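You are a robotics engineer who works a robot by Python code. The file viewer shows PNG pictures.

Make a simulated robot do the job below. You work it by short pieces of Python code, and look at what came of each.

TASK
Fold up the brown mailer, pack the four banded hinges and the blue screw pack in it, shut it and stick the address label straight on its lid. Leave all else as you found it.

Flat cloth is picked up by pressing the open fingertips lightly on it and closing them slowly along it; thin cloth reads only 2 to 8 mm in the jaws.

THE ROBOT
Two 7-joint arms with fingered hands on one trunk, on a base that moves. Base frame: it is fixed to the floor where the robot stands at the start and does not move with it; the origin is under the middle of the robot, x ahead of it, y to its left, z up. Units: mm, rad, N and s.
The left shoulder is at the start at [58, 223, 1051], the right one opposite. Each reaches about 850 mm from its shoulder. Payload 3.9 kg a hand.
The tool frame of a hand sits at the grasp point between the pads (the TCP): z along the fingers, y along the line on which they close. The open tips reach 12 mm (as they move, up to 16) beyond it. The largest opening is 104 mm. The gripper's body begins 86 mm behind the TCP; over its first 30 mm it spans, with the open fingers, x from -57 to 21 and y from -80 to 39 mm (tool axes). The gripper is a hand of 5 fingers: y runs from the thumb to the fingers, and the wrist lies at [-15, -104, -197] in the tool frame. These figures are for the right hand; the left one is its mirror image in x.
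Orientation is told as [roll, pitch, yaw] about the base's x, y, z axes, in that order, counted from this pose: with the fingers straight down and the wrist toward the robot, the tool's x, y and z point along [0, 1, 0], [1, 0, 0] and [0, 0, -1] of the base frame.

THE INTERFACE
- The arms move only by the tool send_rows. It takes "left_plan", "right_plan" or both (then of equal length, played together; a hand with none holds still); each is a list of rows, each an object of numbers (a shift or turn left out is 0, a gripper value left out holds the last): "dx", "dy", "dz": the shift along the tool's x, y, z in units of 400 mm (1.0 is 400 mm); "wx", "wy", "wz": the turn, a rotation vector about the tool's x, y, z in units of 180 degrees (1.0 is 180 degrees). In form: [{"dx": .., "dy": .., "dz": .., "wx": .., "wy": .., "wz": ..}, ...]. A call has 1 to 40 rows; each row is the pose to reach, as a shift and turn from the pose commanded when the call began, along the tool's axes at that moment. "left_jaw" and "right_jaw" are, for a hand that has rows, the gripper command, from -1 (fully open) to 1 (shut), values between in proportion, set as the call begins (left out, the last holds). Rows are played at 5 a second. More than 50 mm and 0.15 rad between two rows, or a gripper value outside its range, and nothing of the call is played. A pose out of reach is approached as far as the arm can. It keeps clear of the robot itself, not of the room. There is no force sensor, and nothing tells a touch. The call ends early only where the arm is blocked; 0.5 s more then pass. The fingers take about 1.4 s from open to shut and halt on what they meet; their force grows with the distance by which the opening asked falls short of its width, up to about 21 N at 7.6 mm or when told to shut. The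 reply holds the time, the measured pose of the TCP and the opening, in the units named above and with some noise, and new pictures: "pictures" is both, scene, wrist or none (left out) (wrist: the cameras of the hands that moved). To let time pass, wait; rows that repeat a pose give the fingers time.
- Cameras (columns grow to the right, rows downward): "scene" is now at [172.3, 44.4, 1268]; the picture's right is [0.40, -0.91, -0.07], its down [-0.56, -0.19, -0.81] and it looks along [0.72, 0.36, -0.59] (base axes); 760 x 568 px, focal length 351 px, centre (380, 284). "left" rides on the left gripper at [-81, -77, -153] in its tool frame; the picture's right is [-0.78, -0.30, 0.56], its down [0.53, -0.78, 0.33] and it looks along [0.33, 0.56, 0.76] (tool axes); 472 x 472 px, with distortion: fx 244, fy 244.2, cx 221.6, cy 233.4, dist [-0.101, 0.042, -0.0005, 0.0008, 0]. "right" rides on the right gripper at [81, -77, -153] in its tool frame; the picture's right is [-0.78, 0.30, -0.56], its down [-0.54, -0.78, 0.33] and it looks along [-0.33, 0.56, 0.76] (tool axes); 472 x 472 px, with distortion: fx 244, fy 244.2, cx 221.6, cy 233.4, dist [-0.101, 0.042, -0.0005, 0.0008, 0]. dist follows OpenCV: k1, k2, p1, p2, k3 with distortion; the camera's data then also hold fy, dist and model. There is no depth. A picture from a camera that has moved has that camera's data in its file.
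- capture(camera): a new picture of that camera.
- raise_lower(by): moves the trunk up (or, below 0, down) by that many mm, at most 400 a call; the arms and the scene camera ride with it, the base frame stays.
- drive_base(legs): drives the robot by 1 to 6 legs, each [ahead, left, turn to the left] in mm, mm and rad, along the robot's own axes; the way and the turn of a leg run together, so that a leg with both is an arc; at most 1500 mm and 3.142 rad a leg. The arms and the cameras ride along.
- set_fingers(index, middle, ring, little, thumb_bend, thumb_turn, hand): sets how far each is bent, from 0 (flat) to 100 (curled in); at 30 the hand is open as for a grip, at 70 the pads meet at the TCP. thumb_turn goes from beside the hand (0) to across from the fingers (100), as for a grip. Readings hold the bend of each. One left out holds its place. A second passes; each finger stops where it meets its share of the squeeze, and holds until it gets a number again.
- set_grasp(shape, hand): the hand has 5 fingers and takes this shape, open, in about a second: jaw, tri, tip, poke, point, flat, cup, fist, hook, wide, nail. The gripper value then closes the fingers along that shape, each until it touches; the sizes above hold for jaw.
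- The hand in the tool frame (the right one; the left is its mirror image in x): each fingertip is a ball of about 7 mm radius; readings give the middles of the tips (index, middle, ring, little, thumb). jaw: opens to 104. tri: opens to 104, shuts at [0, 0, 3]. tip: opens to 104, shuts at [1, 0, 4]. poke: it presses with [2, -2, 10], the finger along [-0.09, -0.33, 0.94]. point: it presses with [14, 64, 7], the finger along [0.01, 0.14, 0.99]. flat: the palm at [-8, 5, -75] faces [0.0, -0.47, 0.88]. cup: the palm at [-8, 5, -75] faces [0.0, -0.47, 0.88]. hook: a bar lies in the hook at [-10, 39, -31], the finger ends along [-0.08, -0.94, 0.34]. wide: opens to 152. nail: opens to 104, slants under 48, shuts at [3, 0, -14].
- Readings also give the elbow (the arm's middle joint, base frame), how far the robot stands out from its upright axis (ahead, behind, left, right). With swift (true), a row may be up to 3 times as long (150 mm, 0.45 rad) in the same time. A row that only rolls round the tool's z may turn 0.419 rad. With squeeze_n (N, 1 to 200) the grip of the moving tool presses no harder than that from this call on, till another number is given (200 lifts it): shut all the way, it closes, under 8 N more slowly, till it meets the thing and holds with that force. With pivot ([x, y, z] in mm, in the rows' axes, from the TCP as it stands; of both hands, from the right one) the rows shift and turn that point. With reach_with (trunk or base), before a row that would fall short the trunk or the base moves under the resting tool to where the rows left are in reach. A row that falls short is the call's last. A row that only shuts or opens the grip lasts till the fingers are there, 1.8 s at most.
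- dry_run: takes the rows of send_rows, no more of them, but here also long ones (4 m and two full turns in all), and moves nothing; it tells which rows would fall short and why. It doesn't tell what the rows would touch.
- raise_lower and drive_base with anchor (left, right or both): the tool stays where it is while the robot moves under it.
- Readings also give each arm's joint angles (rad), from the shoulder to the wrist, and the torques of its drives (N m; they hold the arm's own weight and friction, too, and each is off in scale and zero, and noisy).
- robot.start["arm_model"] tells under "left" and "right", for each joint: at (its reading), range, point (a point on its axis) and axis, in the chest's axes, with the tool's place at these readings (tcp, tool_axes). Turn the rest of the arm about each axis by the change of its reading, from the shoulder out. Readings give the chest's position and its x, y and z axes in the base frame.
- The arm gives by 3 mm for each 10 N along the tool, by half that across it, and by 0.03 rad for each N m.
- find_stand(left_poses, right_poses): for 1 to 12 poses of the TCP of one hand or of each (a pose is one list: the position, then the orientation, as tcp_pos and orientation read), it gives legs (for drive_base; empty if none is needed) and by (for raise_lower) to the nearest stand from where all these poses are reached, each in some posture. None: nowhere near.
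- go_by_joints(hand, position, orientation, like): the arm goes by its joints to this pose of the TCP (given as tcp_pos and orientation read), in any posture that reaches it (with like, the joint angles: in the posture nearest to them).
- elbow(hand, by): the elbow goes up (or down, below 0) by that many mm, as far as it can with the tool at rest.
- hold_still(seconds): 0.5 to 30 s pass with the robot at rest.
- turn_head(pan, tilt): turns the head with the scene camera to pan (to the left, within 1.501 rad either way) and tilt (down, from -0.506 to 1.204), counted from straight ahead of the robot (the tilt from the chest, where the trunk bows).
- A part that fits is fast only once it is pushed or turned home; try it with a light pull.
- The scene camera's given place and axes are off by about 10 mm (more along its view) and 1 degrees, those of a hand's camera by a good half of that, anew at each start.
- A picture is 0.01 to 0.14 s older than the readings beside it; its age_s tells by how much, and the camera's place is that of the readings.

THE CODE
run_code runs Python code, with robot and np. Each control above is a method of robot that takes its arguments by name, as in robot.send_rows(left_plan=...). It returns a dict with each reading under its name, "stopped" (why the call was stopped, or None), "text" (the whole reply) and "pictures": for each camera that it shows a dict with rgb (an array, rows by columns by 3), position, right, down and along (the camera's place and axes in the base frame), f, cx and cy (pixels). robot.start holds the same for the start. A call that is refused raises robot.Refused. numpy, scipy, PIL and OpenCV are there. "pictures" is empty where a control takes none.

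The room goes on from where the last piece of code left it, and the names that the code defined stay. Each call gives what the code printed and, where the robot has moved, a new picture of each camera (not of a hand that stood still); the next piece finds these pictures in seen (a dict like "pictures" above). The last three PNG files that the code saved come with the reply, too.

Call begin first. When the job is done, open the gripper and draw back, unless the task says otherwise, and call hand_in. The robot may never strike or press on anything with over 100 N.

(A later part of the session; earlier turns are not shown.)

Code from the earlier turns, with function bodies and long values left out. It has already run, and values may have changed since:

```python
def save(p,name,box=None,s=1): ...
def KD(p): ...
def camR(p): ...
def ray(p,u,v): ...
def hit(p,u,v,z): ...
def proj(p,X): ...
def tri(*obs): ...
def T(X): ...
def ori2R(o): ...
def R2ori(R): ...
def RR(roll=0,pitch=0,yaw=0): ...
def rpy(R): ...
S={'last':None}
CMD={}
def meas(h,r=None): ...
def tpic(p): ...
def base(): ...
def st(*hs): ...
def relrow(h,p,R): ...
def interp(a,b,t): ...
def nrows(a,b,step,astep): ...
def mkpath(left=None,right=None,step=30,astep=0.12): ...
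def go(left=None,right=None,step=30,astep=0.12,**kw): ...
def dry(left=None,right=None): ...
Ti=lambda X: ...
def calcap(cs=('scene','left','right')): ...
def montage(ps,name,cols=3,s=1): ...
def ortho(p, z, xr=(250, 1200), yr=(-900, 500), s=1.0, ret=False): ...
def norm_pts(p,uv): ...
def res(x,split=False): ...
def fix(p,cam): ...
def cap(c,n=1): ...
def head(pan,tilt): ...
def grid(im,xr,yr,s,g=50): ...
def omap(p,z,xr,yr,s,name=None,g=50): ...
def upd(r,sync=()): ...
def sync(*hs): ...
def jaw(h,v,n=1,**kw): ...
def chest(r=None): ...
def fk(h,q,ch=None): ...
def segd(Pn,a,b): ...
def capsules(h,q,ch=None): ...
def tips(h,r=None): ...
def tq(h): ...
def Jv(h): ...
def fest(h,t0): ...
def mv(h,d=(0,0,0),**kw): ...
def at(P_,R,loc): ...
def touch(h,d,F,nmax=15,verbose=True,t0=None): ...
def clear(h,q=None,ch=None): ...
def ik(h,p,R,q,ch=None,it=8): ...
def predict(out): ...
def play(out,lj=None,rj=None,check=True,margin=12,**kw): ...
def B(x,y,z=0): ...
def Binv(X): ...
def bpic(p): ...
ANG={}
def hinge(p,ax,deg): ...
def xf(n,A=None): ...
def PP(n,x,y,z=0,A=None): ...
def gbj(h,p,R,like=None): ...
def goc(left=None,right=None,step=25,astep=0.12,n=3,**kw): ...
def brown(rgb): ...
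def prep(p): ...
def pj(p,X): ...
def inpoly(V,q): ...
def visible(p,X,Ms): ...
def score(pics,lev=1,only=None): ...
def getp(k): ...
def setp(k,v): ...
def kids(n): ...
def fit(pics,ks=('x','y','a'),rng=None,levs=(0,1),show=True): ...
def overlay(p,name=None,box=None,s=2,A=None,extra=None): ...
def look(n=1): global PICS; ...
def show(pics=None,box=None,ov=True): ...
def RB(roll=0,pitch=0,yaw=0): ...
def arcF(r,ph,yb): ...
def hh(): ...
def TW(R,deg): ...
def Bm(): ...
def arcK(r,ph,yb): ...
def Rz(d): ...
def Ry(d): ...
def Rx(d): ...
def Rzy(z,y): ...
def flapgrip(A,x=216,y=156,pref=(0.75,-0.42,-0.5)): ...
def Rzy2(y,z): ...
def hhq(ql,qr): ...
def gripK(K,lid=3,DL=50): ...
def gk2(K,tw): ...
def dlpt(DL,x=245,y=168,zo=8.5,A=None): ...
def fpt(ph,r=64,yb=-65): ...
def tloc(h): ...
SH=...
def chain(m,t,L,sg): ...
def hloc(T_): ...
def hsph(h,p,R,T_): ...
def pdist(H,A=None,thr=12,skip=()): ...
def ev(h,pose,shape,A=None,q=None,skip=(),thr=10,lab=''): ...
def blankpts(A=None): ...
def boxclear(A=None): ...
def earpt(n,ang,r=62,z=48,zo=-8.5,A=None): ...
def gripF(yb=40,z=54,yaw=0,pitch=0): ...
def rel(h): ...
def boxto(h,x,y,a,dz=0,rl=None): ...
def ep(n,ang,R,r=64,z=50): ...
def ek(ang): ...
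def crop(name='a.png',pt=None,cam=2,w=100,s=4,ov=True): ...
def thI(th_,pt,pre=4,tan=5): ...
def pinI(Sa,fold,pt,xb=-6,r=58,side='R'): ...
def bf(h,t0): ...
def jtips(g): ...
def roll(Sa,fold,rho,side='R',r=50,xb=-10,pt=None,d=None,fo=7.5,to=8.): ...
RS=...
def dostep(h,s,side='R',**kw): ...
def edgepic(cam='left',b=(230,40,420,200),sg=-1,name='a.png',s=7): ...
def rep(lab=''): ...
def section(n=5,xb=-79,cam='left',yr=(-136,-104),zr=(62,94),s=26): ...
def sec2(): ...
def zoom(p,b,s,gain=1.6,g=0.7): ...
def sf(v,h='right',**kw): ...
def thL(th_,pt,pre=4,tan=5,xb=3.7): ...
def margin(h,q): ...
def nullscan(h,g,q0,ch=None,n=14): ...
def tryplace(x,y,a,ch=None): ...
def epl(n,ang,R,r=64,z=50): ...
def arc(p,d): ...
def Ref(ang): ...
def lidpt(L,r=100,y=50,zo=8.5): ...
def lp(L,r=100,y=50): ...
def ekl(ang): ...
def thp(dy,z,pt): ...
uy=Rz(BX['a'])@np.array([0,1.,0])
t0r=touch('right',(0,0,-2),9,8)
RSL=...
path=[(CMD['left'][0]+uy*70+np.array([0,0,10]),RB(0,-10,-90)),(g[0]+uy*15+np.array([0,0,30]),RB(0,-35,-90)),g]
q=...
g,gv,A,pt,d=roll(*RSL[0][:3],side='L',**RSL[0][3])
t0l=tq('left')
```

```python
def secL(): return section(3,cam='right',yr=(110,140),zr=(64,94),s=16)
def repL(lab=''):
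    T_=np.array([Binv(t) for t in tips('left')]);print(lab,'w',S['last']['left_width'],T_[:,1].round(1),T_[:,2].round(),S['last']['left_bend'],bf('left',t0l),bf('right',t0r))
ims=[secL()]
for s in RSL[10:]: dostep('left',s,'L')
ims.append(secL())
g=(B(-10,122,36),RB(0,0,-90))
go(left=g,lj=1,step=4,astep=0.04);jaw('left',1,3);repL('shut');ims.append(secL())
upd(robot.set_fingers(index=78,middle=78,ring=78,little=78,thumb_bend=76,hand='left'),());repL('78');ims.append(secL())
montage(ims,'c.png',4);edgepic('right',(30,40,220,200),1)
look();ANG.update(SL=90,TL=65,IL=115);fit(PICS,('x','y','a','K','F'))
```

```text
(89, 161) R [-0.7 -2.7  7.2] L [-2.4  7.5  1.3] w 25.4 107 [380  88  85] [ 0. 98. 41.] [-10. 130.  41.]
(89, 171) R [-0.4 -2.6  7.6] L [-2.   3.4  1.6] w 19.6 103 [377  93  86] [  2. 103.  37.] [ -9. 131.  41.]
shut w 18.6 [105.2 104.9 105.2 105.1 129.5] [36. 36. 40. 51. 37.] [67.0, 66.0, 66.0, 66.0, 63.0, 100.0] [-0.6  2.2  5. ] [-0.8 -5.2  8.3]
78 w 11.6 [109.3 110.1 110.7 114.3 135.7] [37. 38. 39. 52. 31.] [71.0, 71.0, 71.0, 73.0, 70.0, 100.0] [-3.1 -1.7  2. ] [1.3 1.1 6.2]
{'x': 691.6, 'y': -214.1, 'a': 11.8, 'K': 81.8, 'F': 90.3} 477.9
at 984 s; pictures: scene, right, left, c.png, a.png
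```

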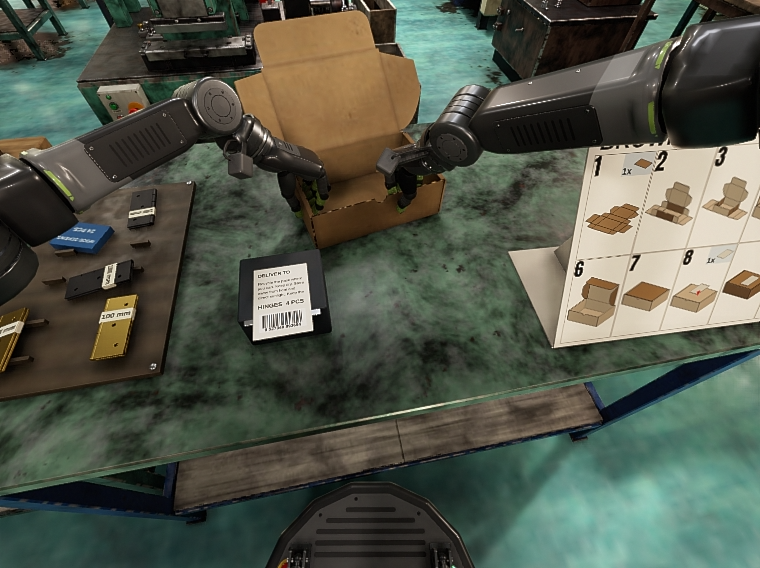

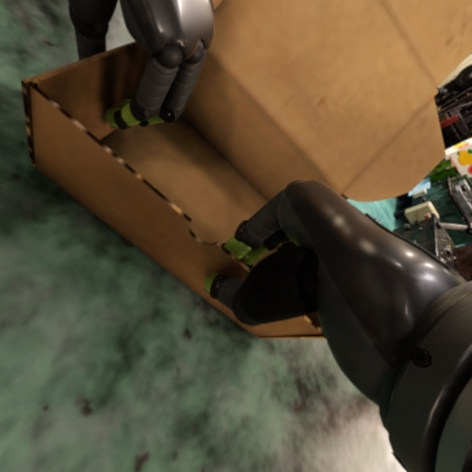

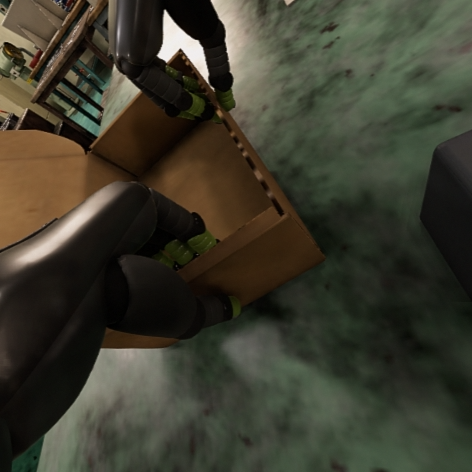

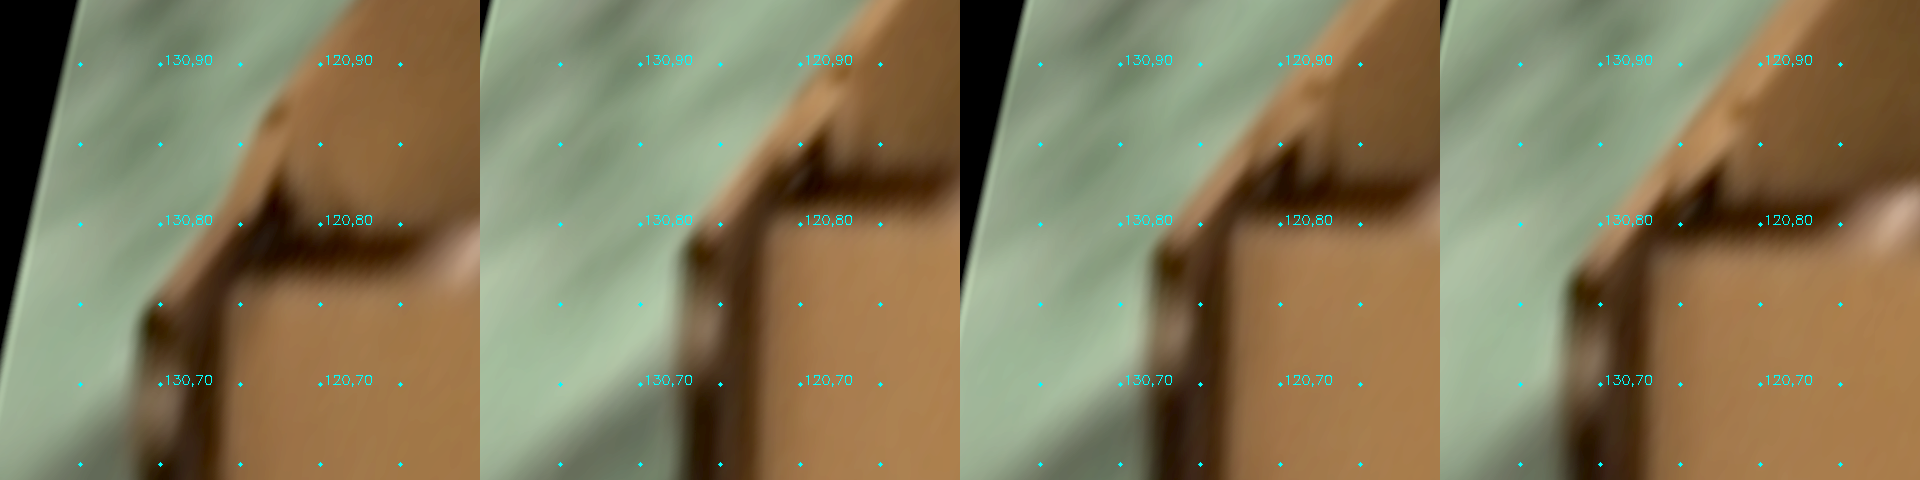

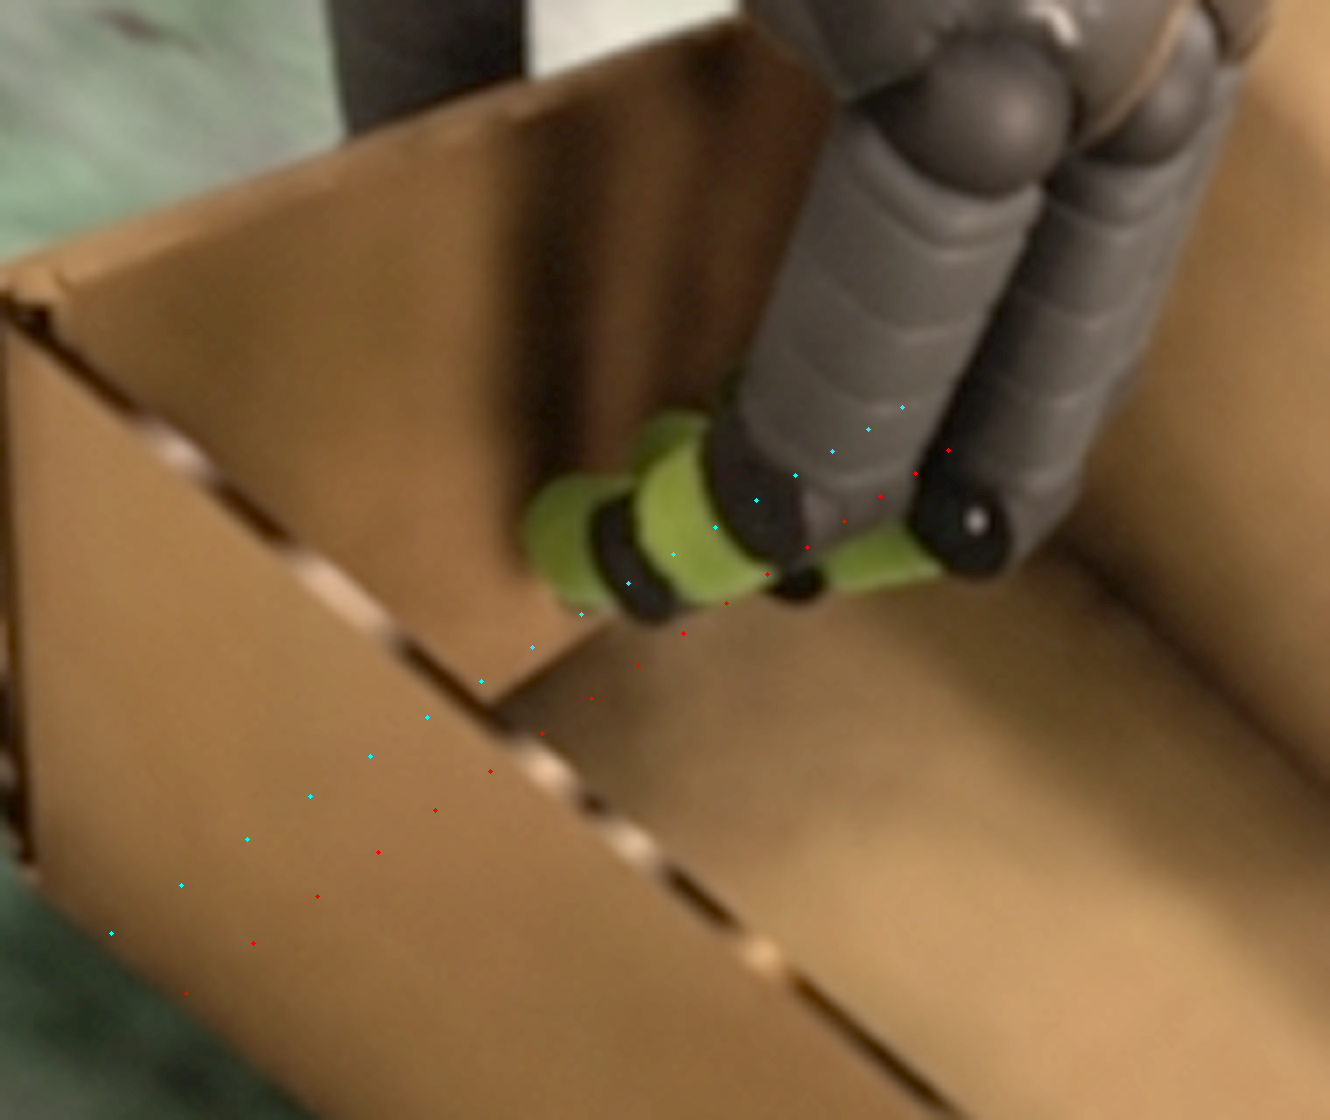

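```python
upd(robot.set_fingers(index=82,middle=82,ring=82,little=82,thumb_bend=79,hand='left'),());repL('82');ims=[secL()]
for z in (32,28):
    go(left=(B(-10,122,z),RB(0,0,-90)),step=4);repL(z)
ims.append(secL())
go(left=(B(-10,120,34),RB(0,0,-90)),step=4)
jaw('left',0.0,4);repL('open');ims.append(secL())
goc(left=[(B(-10,116,70),RB(0,0,-90)),(B(0,104,125),RB(0,-26,-90))],step=15)
upd(robot.set_fingers(index=58,middle=58,ring=58,little=58,thumb_bend=28,thumb_turn=35,hand='left'),())
upd(robot.hold_still(seconds=2.5),())
ims.append(secL());montage(ims,'c.png',4)
look();ANG.update(SL=86,TL=50,IL=100);fit(PICS,('x','y','a','K','F','SL','IL'),{'IL':(70,120)});show();print(tloc('left').round())
SH['palm']=tloc('left')
Rq=RB(0,-26,-90);q=None
for z in (60,30,8): q=ev('left',(B(0,100,z),Rq),'palm',q=q,thr=8);print(hhq(q,S['last']['right_joint angles']))
```

```text
82 w 8.2 [110.7 110.8 111.5 113.5 132.1] [35. 37. 41. 52. 29.] [72.0, 73.0, 73.0, 74.0, 70.0, 100.0] [-4.5 -0.8 -1.4] [3.2 2.  4.5]
32 w 6.9 [112.4 112.3 112.9 114.7 132.3] [35. 38. 42. 53. 30.] [72.0, 73.0, 73.0, 74.0, 70.0, 100.0] [-6.  -4.8  2.5] [4.2 3.6 5.2]
28 w 7.0 [112.4 112.3 112.9 114.7 133.7] [35. 38. 41. 52. 30.] [72.0, 73.0, 73.0, 74.0, 70.0, 100.0] [-9.2 -3.8  7.5] [5.6 3.8 3.8]
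open w 52.6 [ 85.7  85.7  85.   82.7 152.6] [30. 30. 34. 46. 31.] [49.0, 51.0, 50.0, 50.0, 50.0, 100.0] [-2.6 -0.2 -0.7] [3.3 2.3 4.8]
{'x': 690.3, 'y': -214.6, 'a': 13.6, 'K': 82.2, 'F': 88.9, 'SL': 79.9, 'IL': 78.1} 505.9
[[  5.  24.   4.]
 [-11.  24.   4.]
 [-28.  24.   0.]
 [-43.  26. -12.]
 [ 87. -51. -37.]]
 left [ 667. -117.  858.] e0.000 [ 1.4  0.6 -1.3  1.2  2.2 -0.8 -1. ] [400  59  81] {'IL': (5, 10)}
129
 left [ 667. -117.  828.] e0.000 [ 1.3  0.6 -1.2  1.1  2.2 -0.8 -1.1] [408  33  61] {'IL': (-9, 1)}
131
 left [ 667. -117.  806.] e0.000 [ 1.3  0.6 -1.2  1.1  2.2 -0.8 -1.2] [414  16  43] {'base': (6, 11), 'eFL': (5, 5), 'eKL': (-9, 5), 'SL': (-6, 5), 'TL': (-6, 5), 'IL': (-10, 1), 'disp': (26, 7)}
135
at 996 s; pictures: scene, left, c.png, a.png, b.png
```

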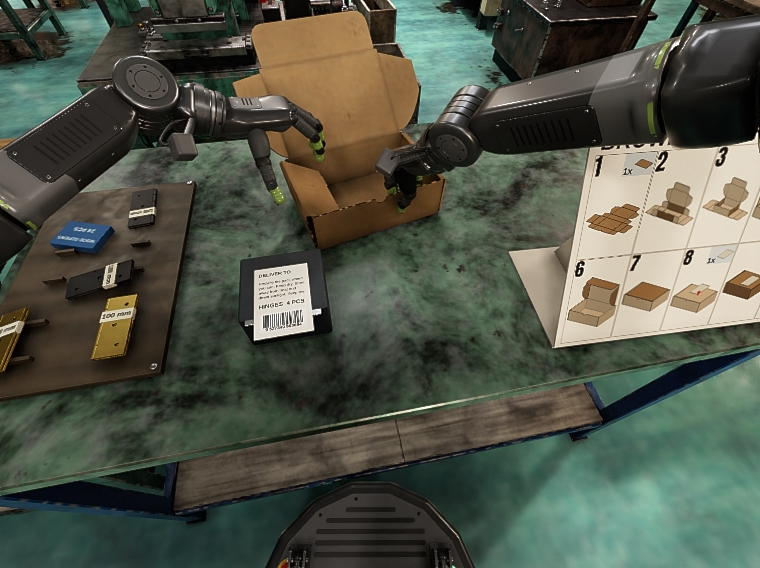

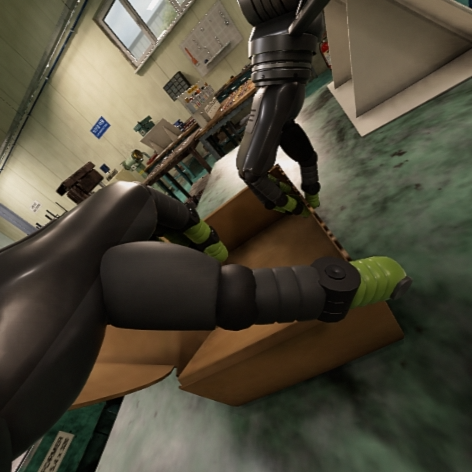

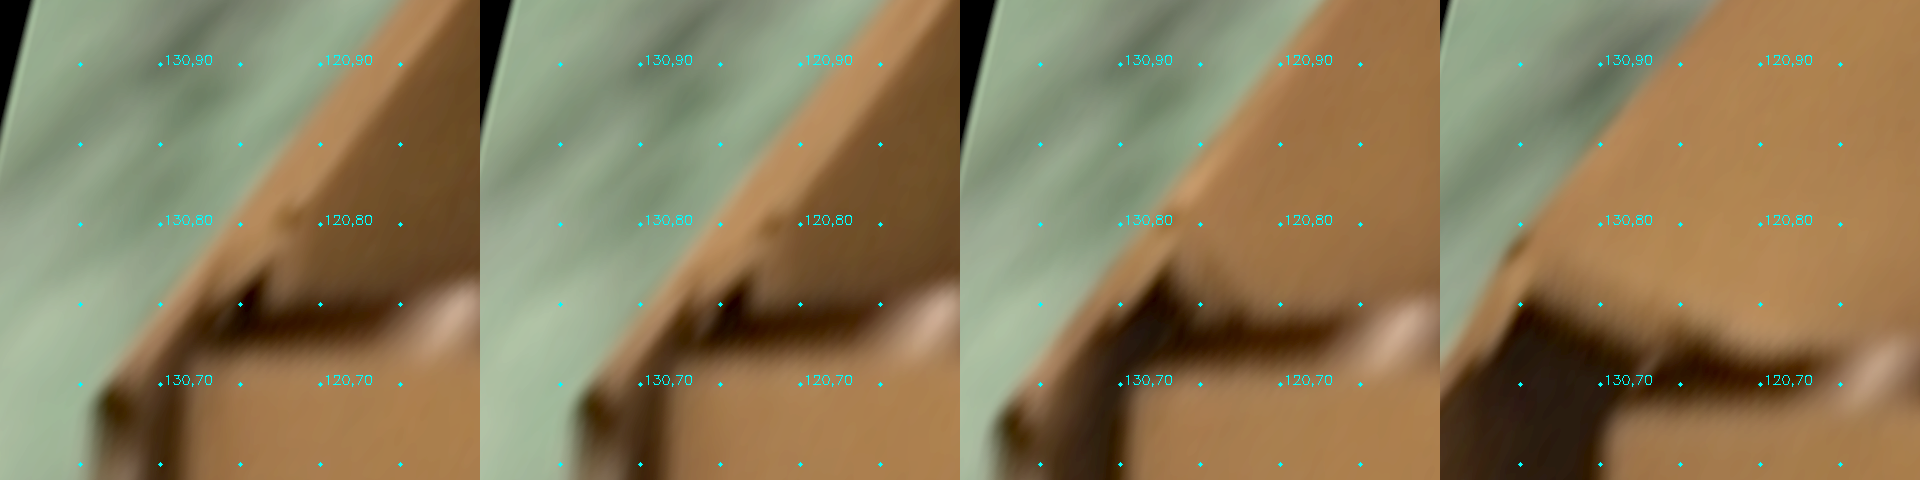

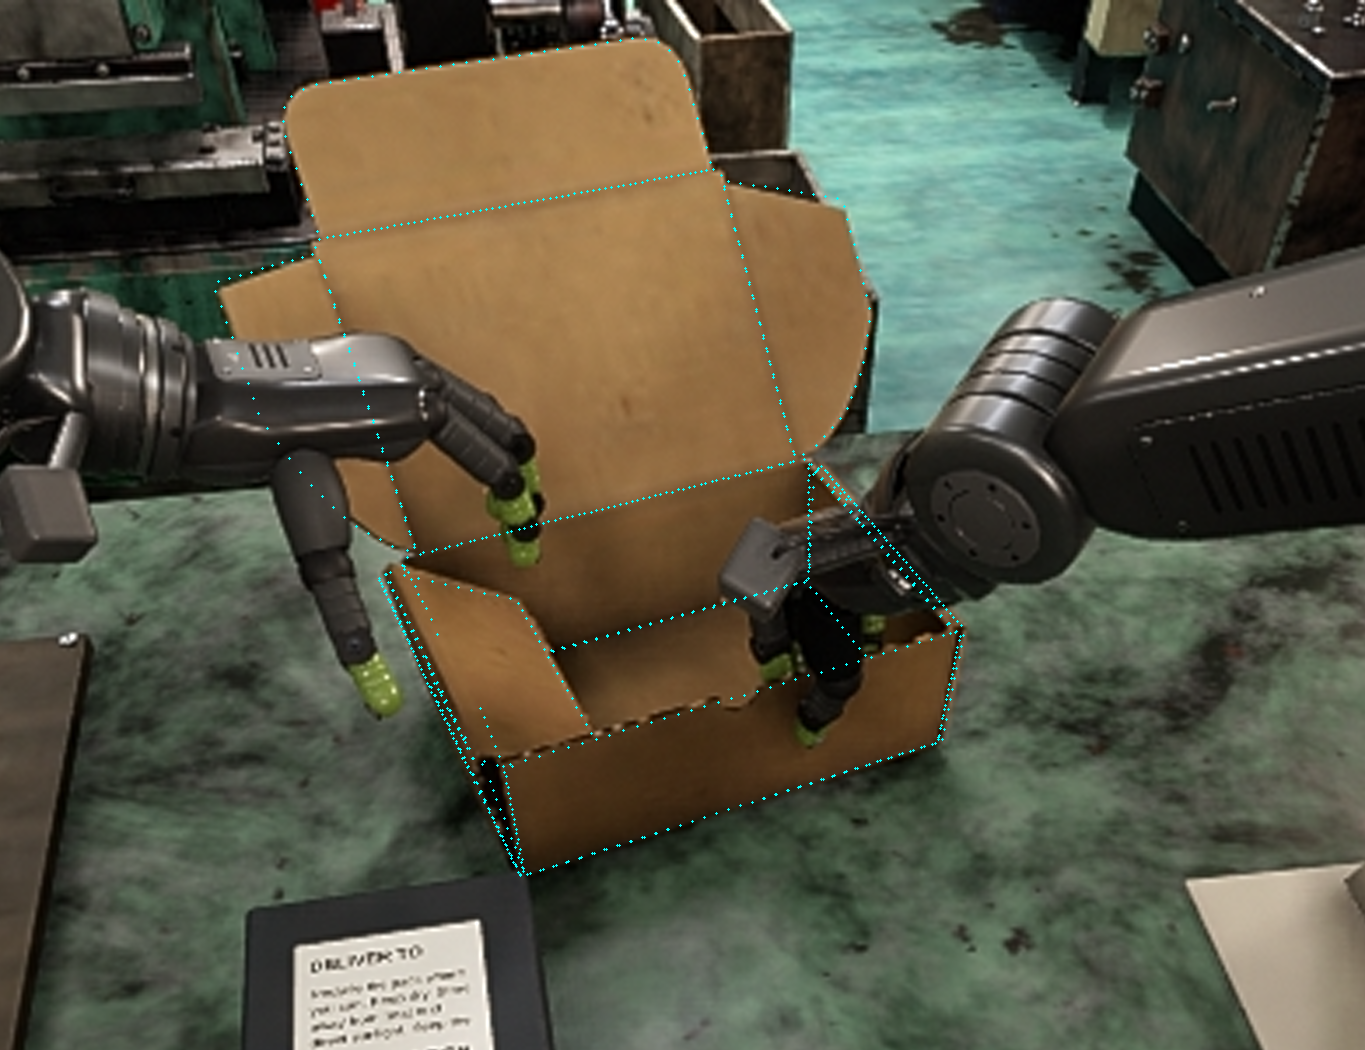

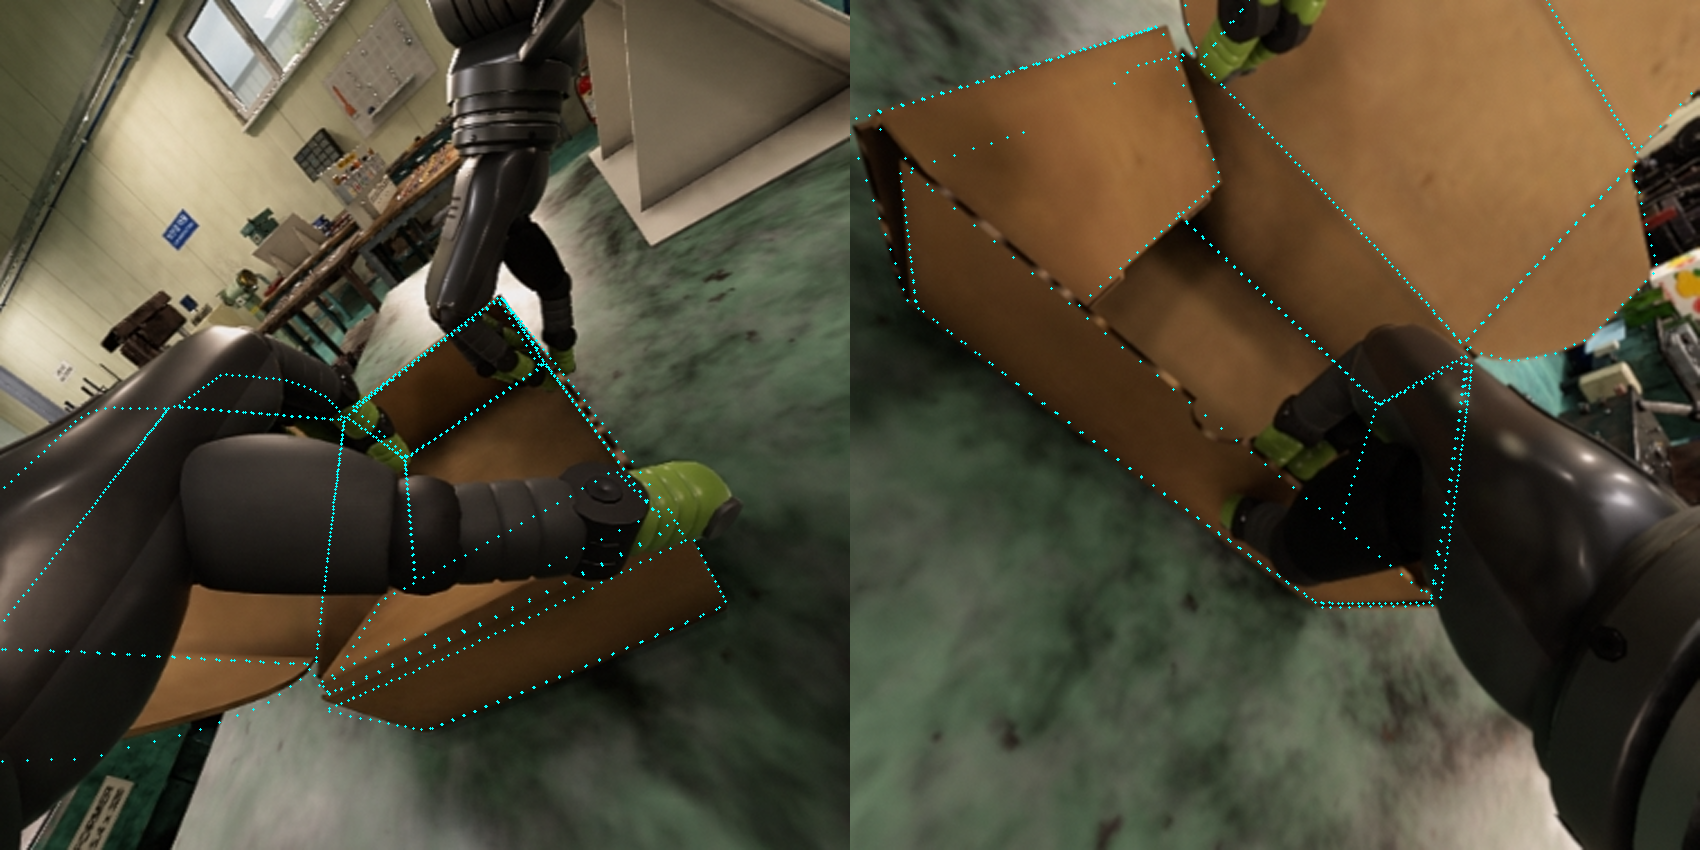

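```python
Rq=RB(0,-26,-90);ims=[]
goc(left=[(B(7,104,68),Rq)],step=15);t0l=tq('left')
for z in (55,44,34):
    go(left=(B(7,104,z),Rq),step=6);repL(z)
ims.append(secL())
sf(66,'left');repL('66');ims.append(secL())
go(left=(B(7,100,26),Rq),step=6);repL(26)
sf(72,'left');repL('72');ims.append(secL())
montage(ims,'c.png',4);edgepic('right',(0,20,220,200),1,s=6);print(clear('left'))
```

```text
55 w 102.9 [ 78.2  77.1  79.1  82.9 163. ] [65. 65. 68. 80. 68.] [57.0, 57.0, 57.0, 57.0, 36.0, 36.0] [ 0.5 -1.4 -1. ] [1.1 1.2 5.7]
44 w 102.9 [ 77.5  77.   78.9  82.6 163. ] [53. 52. 55. 67. 55.] [58.0, 57.0, 57.0, 57.0, 36.0, 36.0] [-0.1 -1.6  0.6] [1.6 1.2 5.4]
34 w 104.7 [ 76.6  76.4  78.4  82.2 162.2] [42. 43. 46. 58. 46.] [56.0, 57.0, 57.0, 57.0, 36.0, 36.0] [ 0.4 -0.8 -0.1] [1.4 1.1 5.4]
66 w 95.7 [ 87.1  87.5  89.   91.5 162.1] [37. 38. 42. 53. 46.] [66.0, 67.0, 68.0, 66.0, 35.0, 37.0] [ 0.7 -1.9 -1.1] [1.5 1.2 5.1]
26 w 95.7 [ 84.7  84.8  85.7  89.1 159.8] [29. 30. 33. 45. 37.] [66.0, 66.0, 66.0, 66.0, 35.0, 37.0] [ 0.7 -2.  -0.2] [1.2 1.3 5.3]
72 w 89.9 [ 95.   86.   95.8  99.6 159.3] [28. 28. 32. 42. 38.] [72.0, 67.0, 72.0, 72.0, 34.0, 39.0] [ 0.7 -1.1 -0.5] [1.1 1.8 5.5]
[411  35  58]
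at 1005 s; pictures: scene, left, c.png, a.png
```

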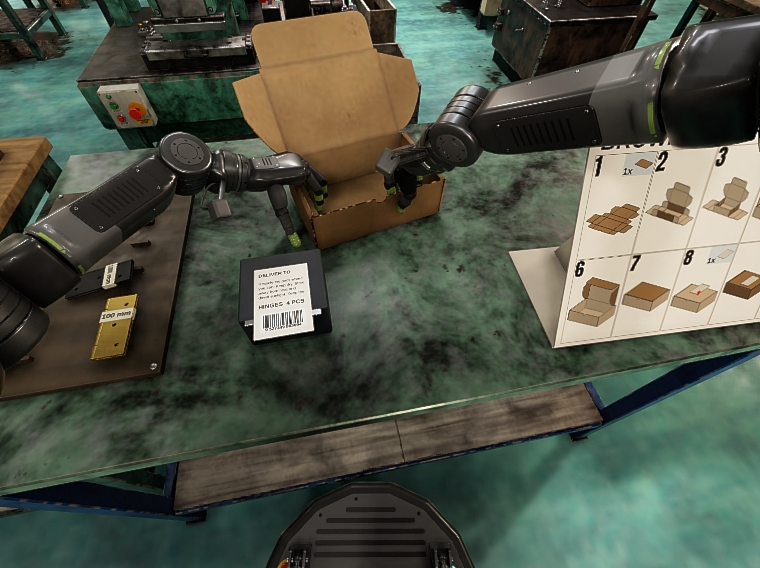

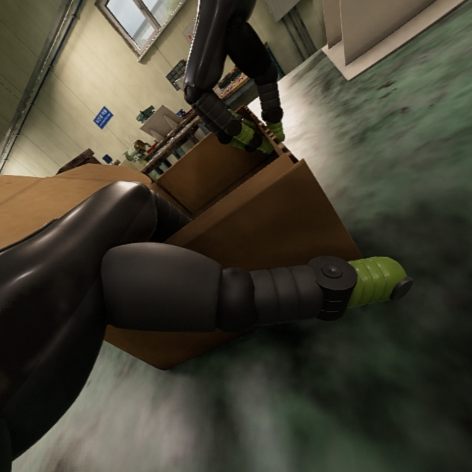

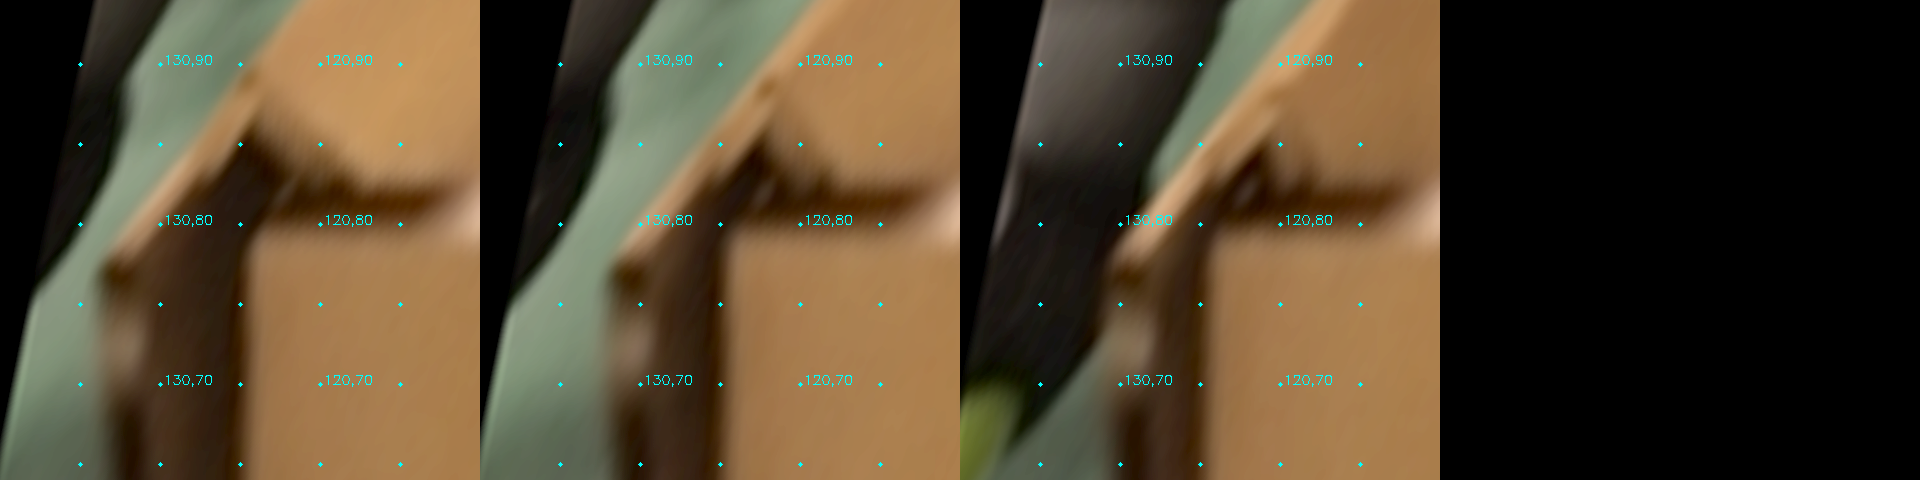

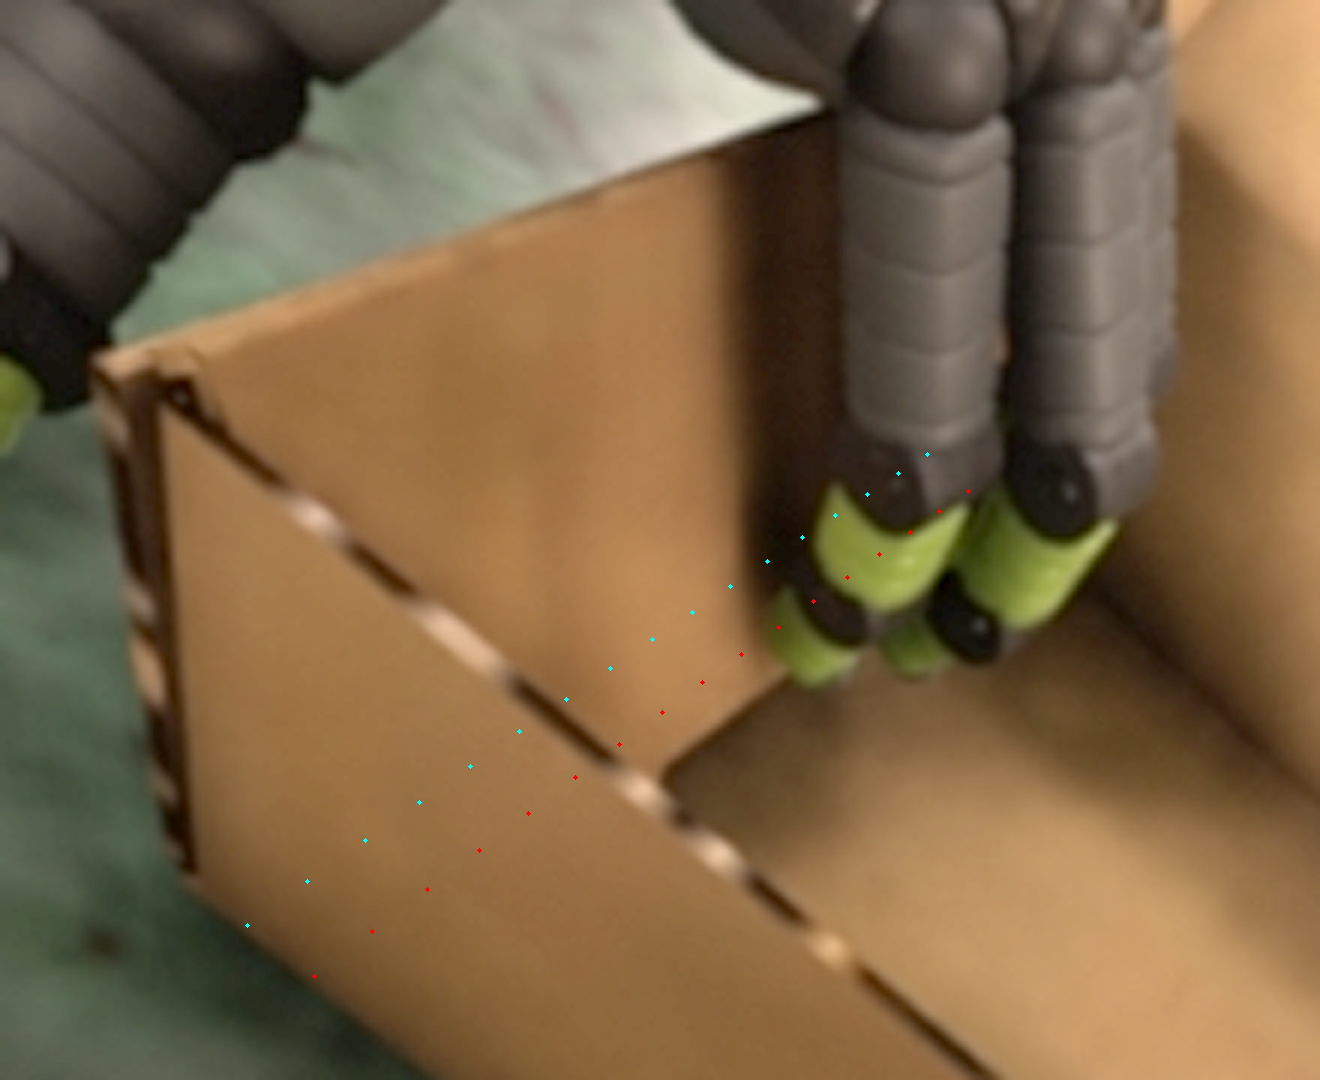

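```python
ims=[]
sf(76,'left');repL('76')
go(left=(B(7,100,20),Rq),step=6);repL(20)
sf(78,'left');repL('78');ims.append(secL())
for z in (16,12,8,4,0,-4):
    go(left=(B(7,100,z),Rq),step=6);repL(z)
    if z in (8,0): ims.append(secL())
    if bf('left',t0l)[2]>22: break
ims.append(secL())
montage(ims,'c.png',4);edgepic('right',(0,20,220,200),1,s=6);print(clear('left'));st('left')
```

```text
76 w 83.8 [104.5 103.9 103.8 107.2 159.7] [30. 32. 35. 44. 38.] [76.0, 76.0, 75.0, 76.0, 35.0, 39.0] [ 0.3 -2.5 -1.4] [1.  2.  5.3]
20 w 83.8 [105.4 103.3 106.1 109.2 159. ] [25. 28. 31. 39. 33.] [76.0, 76.0, 76.0, 76.0, 35.0, 39.0] [ 1.6 -4.  -0.6] [1.  2.  5.4]
78 w 81.8 [107.6 108.9 110.6 111.3 159.4] [27. 30. 31. 42. 33.] [77.0, 78.0, 78.0, 78.0, 35.0, 39.0] [ 0.2 -1.6  0.2] [1.  2.7 5.2]
16 w 80.6 [111.2 108.3 110.4 112.7 158.8] [23. 25. 27. 36. 28.] [79.0, 78.0, 78.0, 78.0, 35.0, 39.0] [ 0.9 -3.3  1. ] [1.  3.1 4.8]
12 w 82.0 [108.3 109.3 111.4 111.9 159.8] [19. 22. 24. 33. 25.] [78.0, 78.0, 78.0, 78.0, 35.0, 39.0] [ 0.8 -2.4 -0. ] [1.  2.7 5.1]
  low clearance left [414  24  47]
8 w 81.7 [109.3 108.8 111.5 112.3 159.6] [16. 19. 22. 31. 22.] [78.0, 78.0, 78.0, 78.0, 35.0, 39.0] [ 2.4 -3.6  2.6] [1.5 3.3 4.8]
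  low clearance left [413  23  48]
4 w 81.2 [110.3 109.3 110.8 112.8 159.8] [16. 18. 20. 30. 20.] [78.0, 78.0, 78.0, 78.0, 35.0, 39.0] [ 1.5 -1.7  7.5] [3.1 2.8 3.9]
  low clearance left [413  21  47]
0 w 80.7 [110.5 108.6 110.1 112.7 158.8] [15. 19. 20. 31. 20.] [78.0, 78.0, 78.0, 78.0, 35.0, 39.0] [ 2.1 -2.3 11.4] [3.5 2.9 4.1]
  low clearance left [414  21  46]
-4 w 81.2 [109.  108.4 112.7 113.  158.4] [16. 19. 22. 31. 20.] [78.0, 78.0, 78.0, 78.0, 35.0, 39.0] [ 2.3 -3.  15.1] [4. 3. 4.]
[414  21  46]
left: p=[ 675.1 -119.   809.2] rpy=[  1.4 -25.8 -76.9] err=[ 1.4 -3.2 14.8] rot=[ 0.5 -1.2  0.1] w=81.2 elbow=[389. 220. 972.]
    q [1.279, 0.574, -1.215, 1.061, 2.162, -0.777, -1.176] bend [78.0, 78.0, 78.0, 78.0, 35.0, 39.0]
  t 1013.4 base (array([ 10.801, -98.08 ]), -0.19499999999999995) chest [  20. -100. 1085.] [-201.0, 190.0]
at 1014 s; pictures: scene, left, c.png, a.png
```

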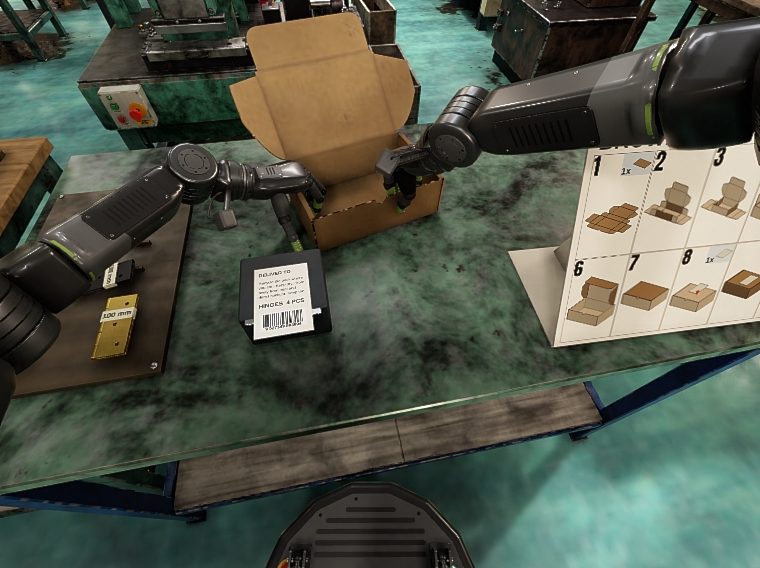

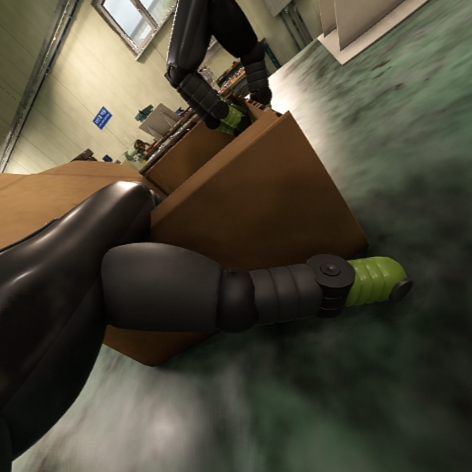

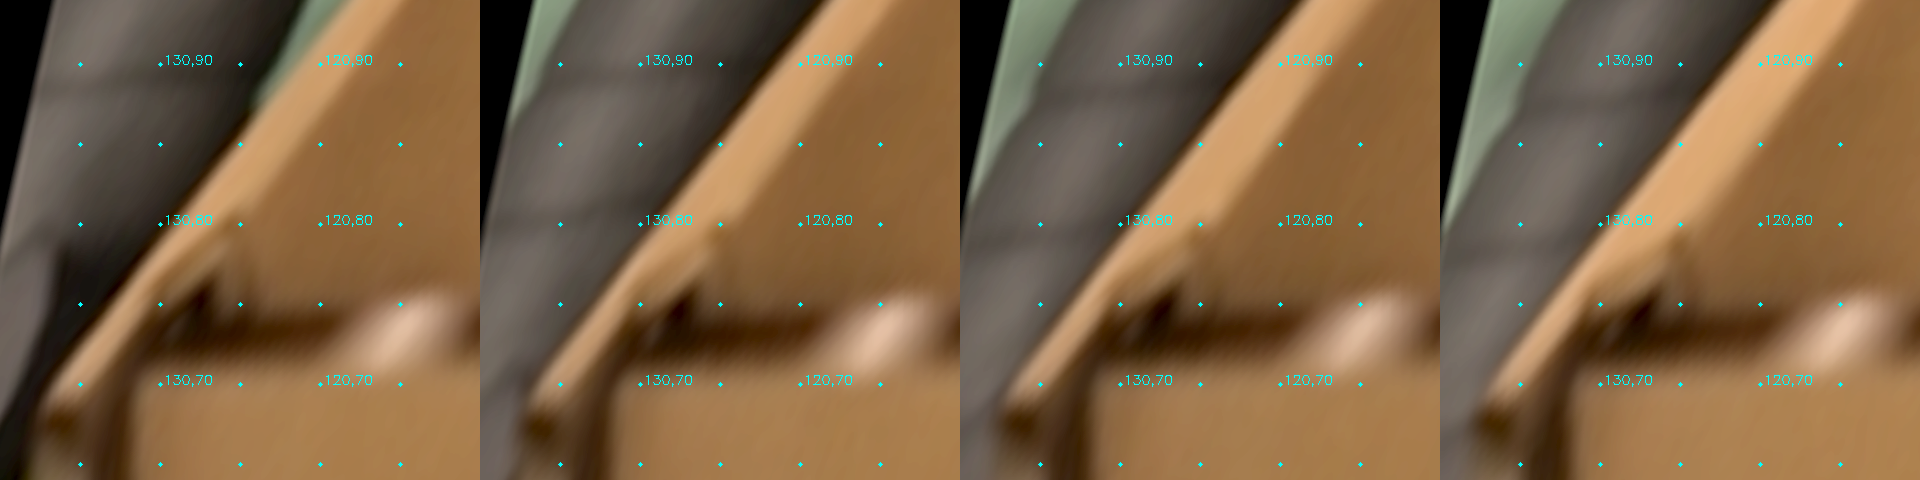

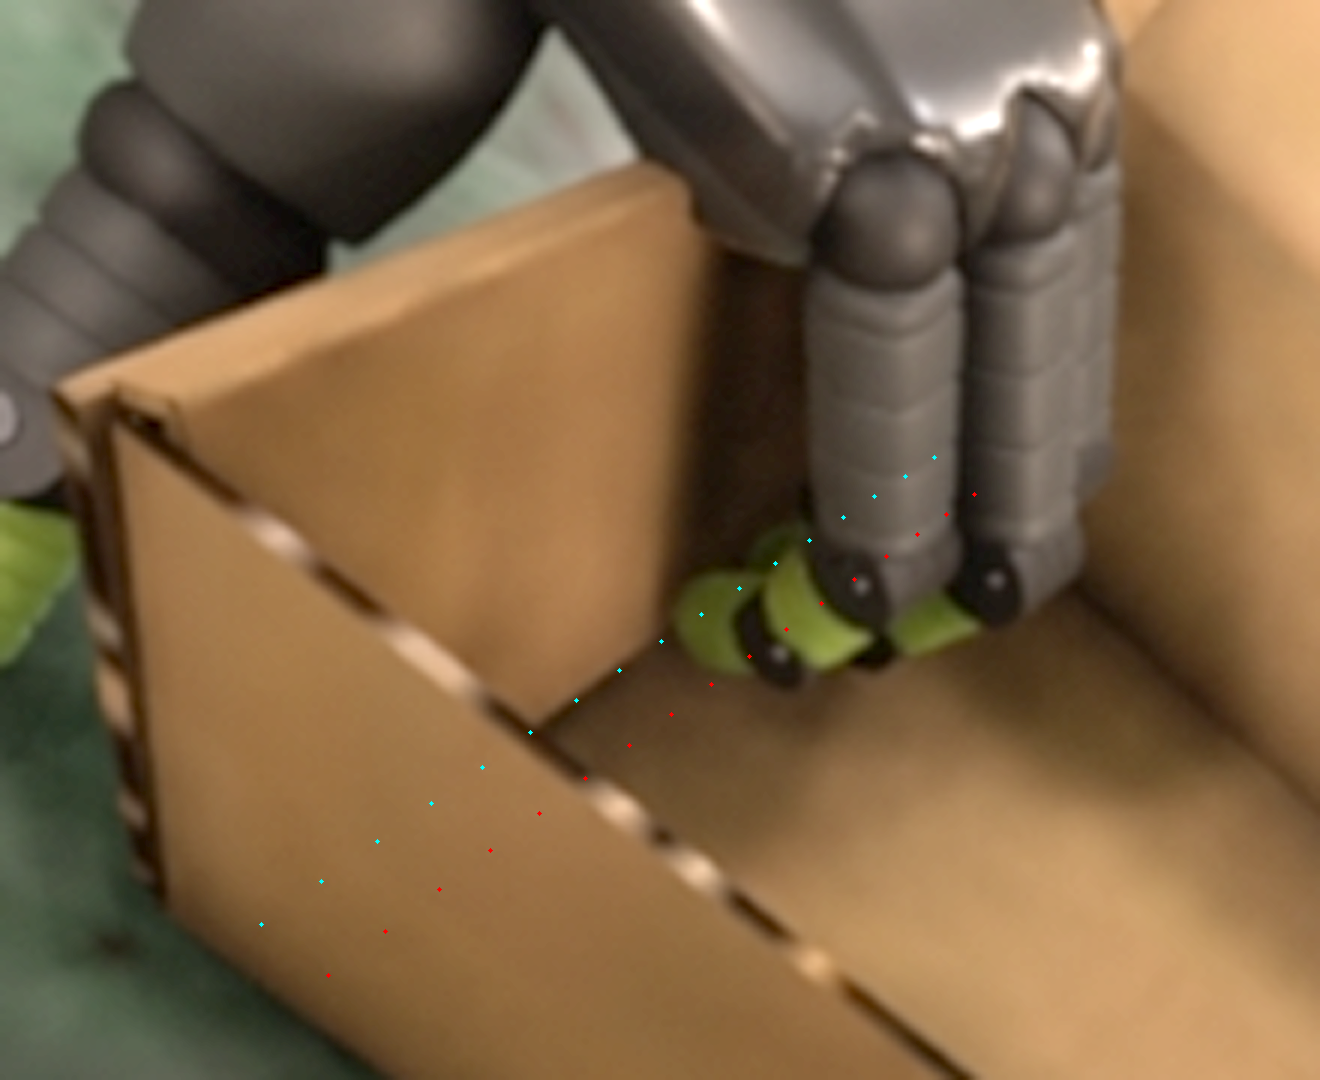

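```python
look();fit(PICS,('x','y','a'));ims=[]
p0=CMD['left'][0].copy()
for dz in (-6,-12,-17,-22):
    go(left=(p0+[0,0,dz],None),step=6,check=False);repL(dz);ims.append(secL())
    if bf('left',t0l)[2]>36: break
montage(ims,'c.png',4);edgepic('right',(0,20,220,200),1,s=6);print(clear('left'));st('left')
```

```text
{'x': 688.9, 'y': -210.5, 'a': 14.6} 413.3
  low clearance left [414  20  44]
-6 w 81.1 [104.6 103.7 105.8 107.  155.5] [14. 17. 19. 29. 17.] [78.0, 78.0, 78.0, 78.0, 35.0, 39.0] [ 2.5 -3.6 20.7] [5.  2.7 2.7]
  low clearance left [414  20  43]
-12 w 81.0 [105.6 103.5 105.6 106.9 155.2] [13. 16. 18. 29. 16.] [78.0, 78.0, 78.0, 78.0, 35.0, 39.0] [ 2.  -2.7 27.4] [6.3 2.8 0.9]
  low clearance left [415  18  43]
-17 w 81.5 [104.1 103.2 105.3 106.7 155. ] [14. 16. 18. 29. 17.] [78.0, 78.0, 78.0, 78.0, 35.0, 39.0] [ 1.6 -1.  36.6] [6.8 2.8 0.4]
[415  18  43]
left: p=[ 676.4 -119.1  807.1] rpy=[  1.8 -26.1 -77.2] err=[ 2.7 -3.3 29.7] rot=[ 0.3 -1.6  0.1] w=81.5 elbow=[388. 216. 967.]
    q [1.271, 0.564, -1.203, 1.044, 2.157, -0.777, -1.19] bend [78.0, 78.0, 78.0, 78.0, 35.0, 39.0]
  t 1015.8 base (array([ 10.869, -98.006]), -0.19299999999999995) chest [  17.  -99. 1084.] [-201.0, 190.0]
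at 1016 s; pictures: scene, c.png, a.png
```

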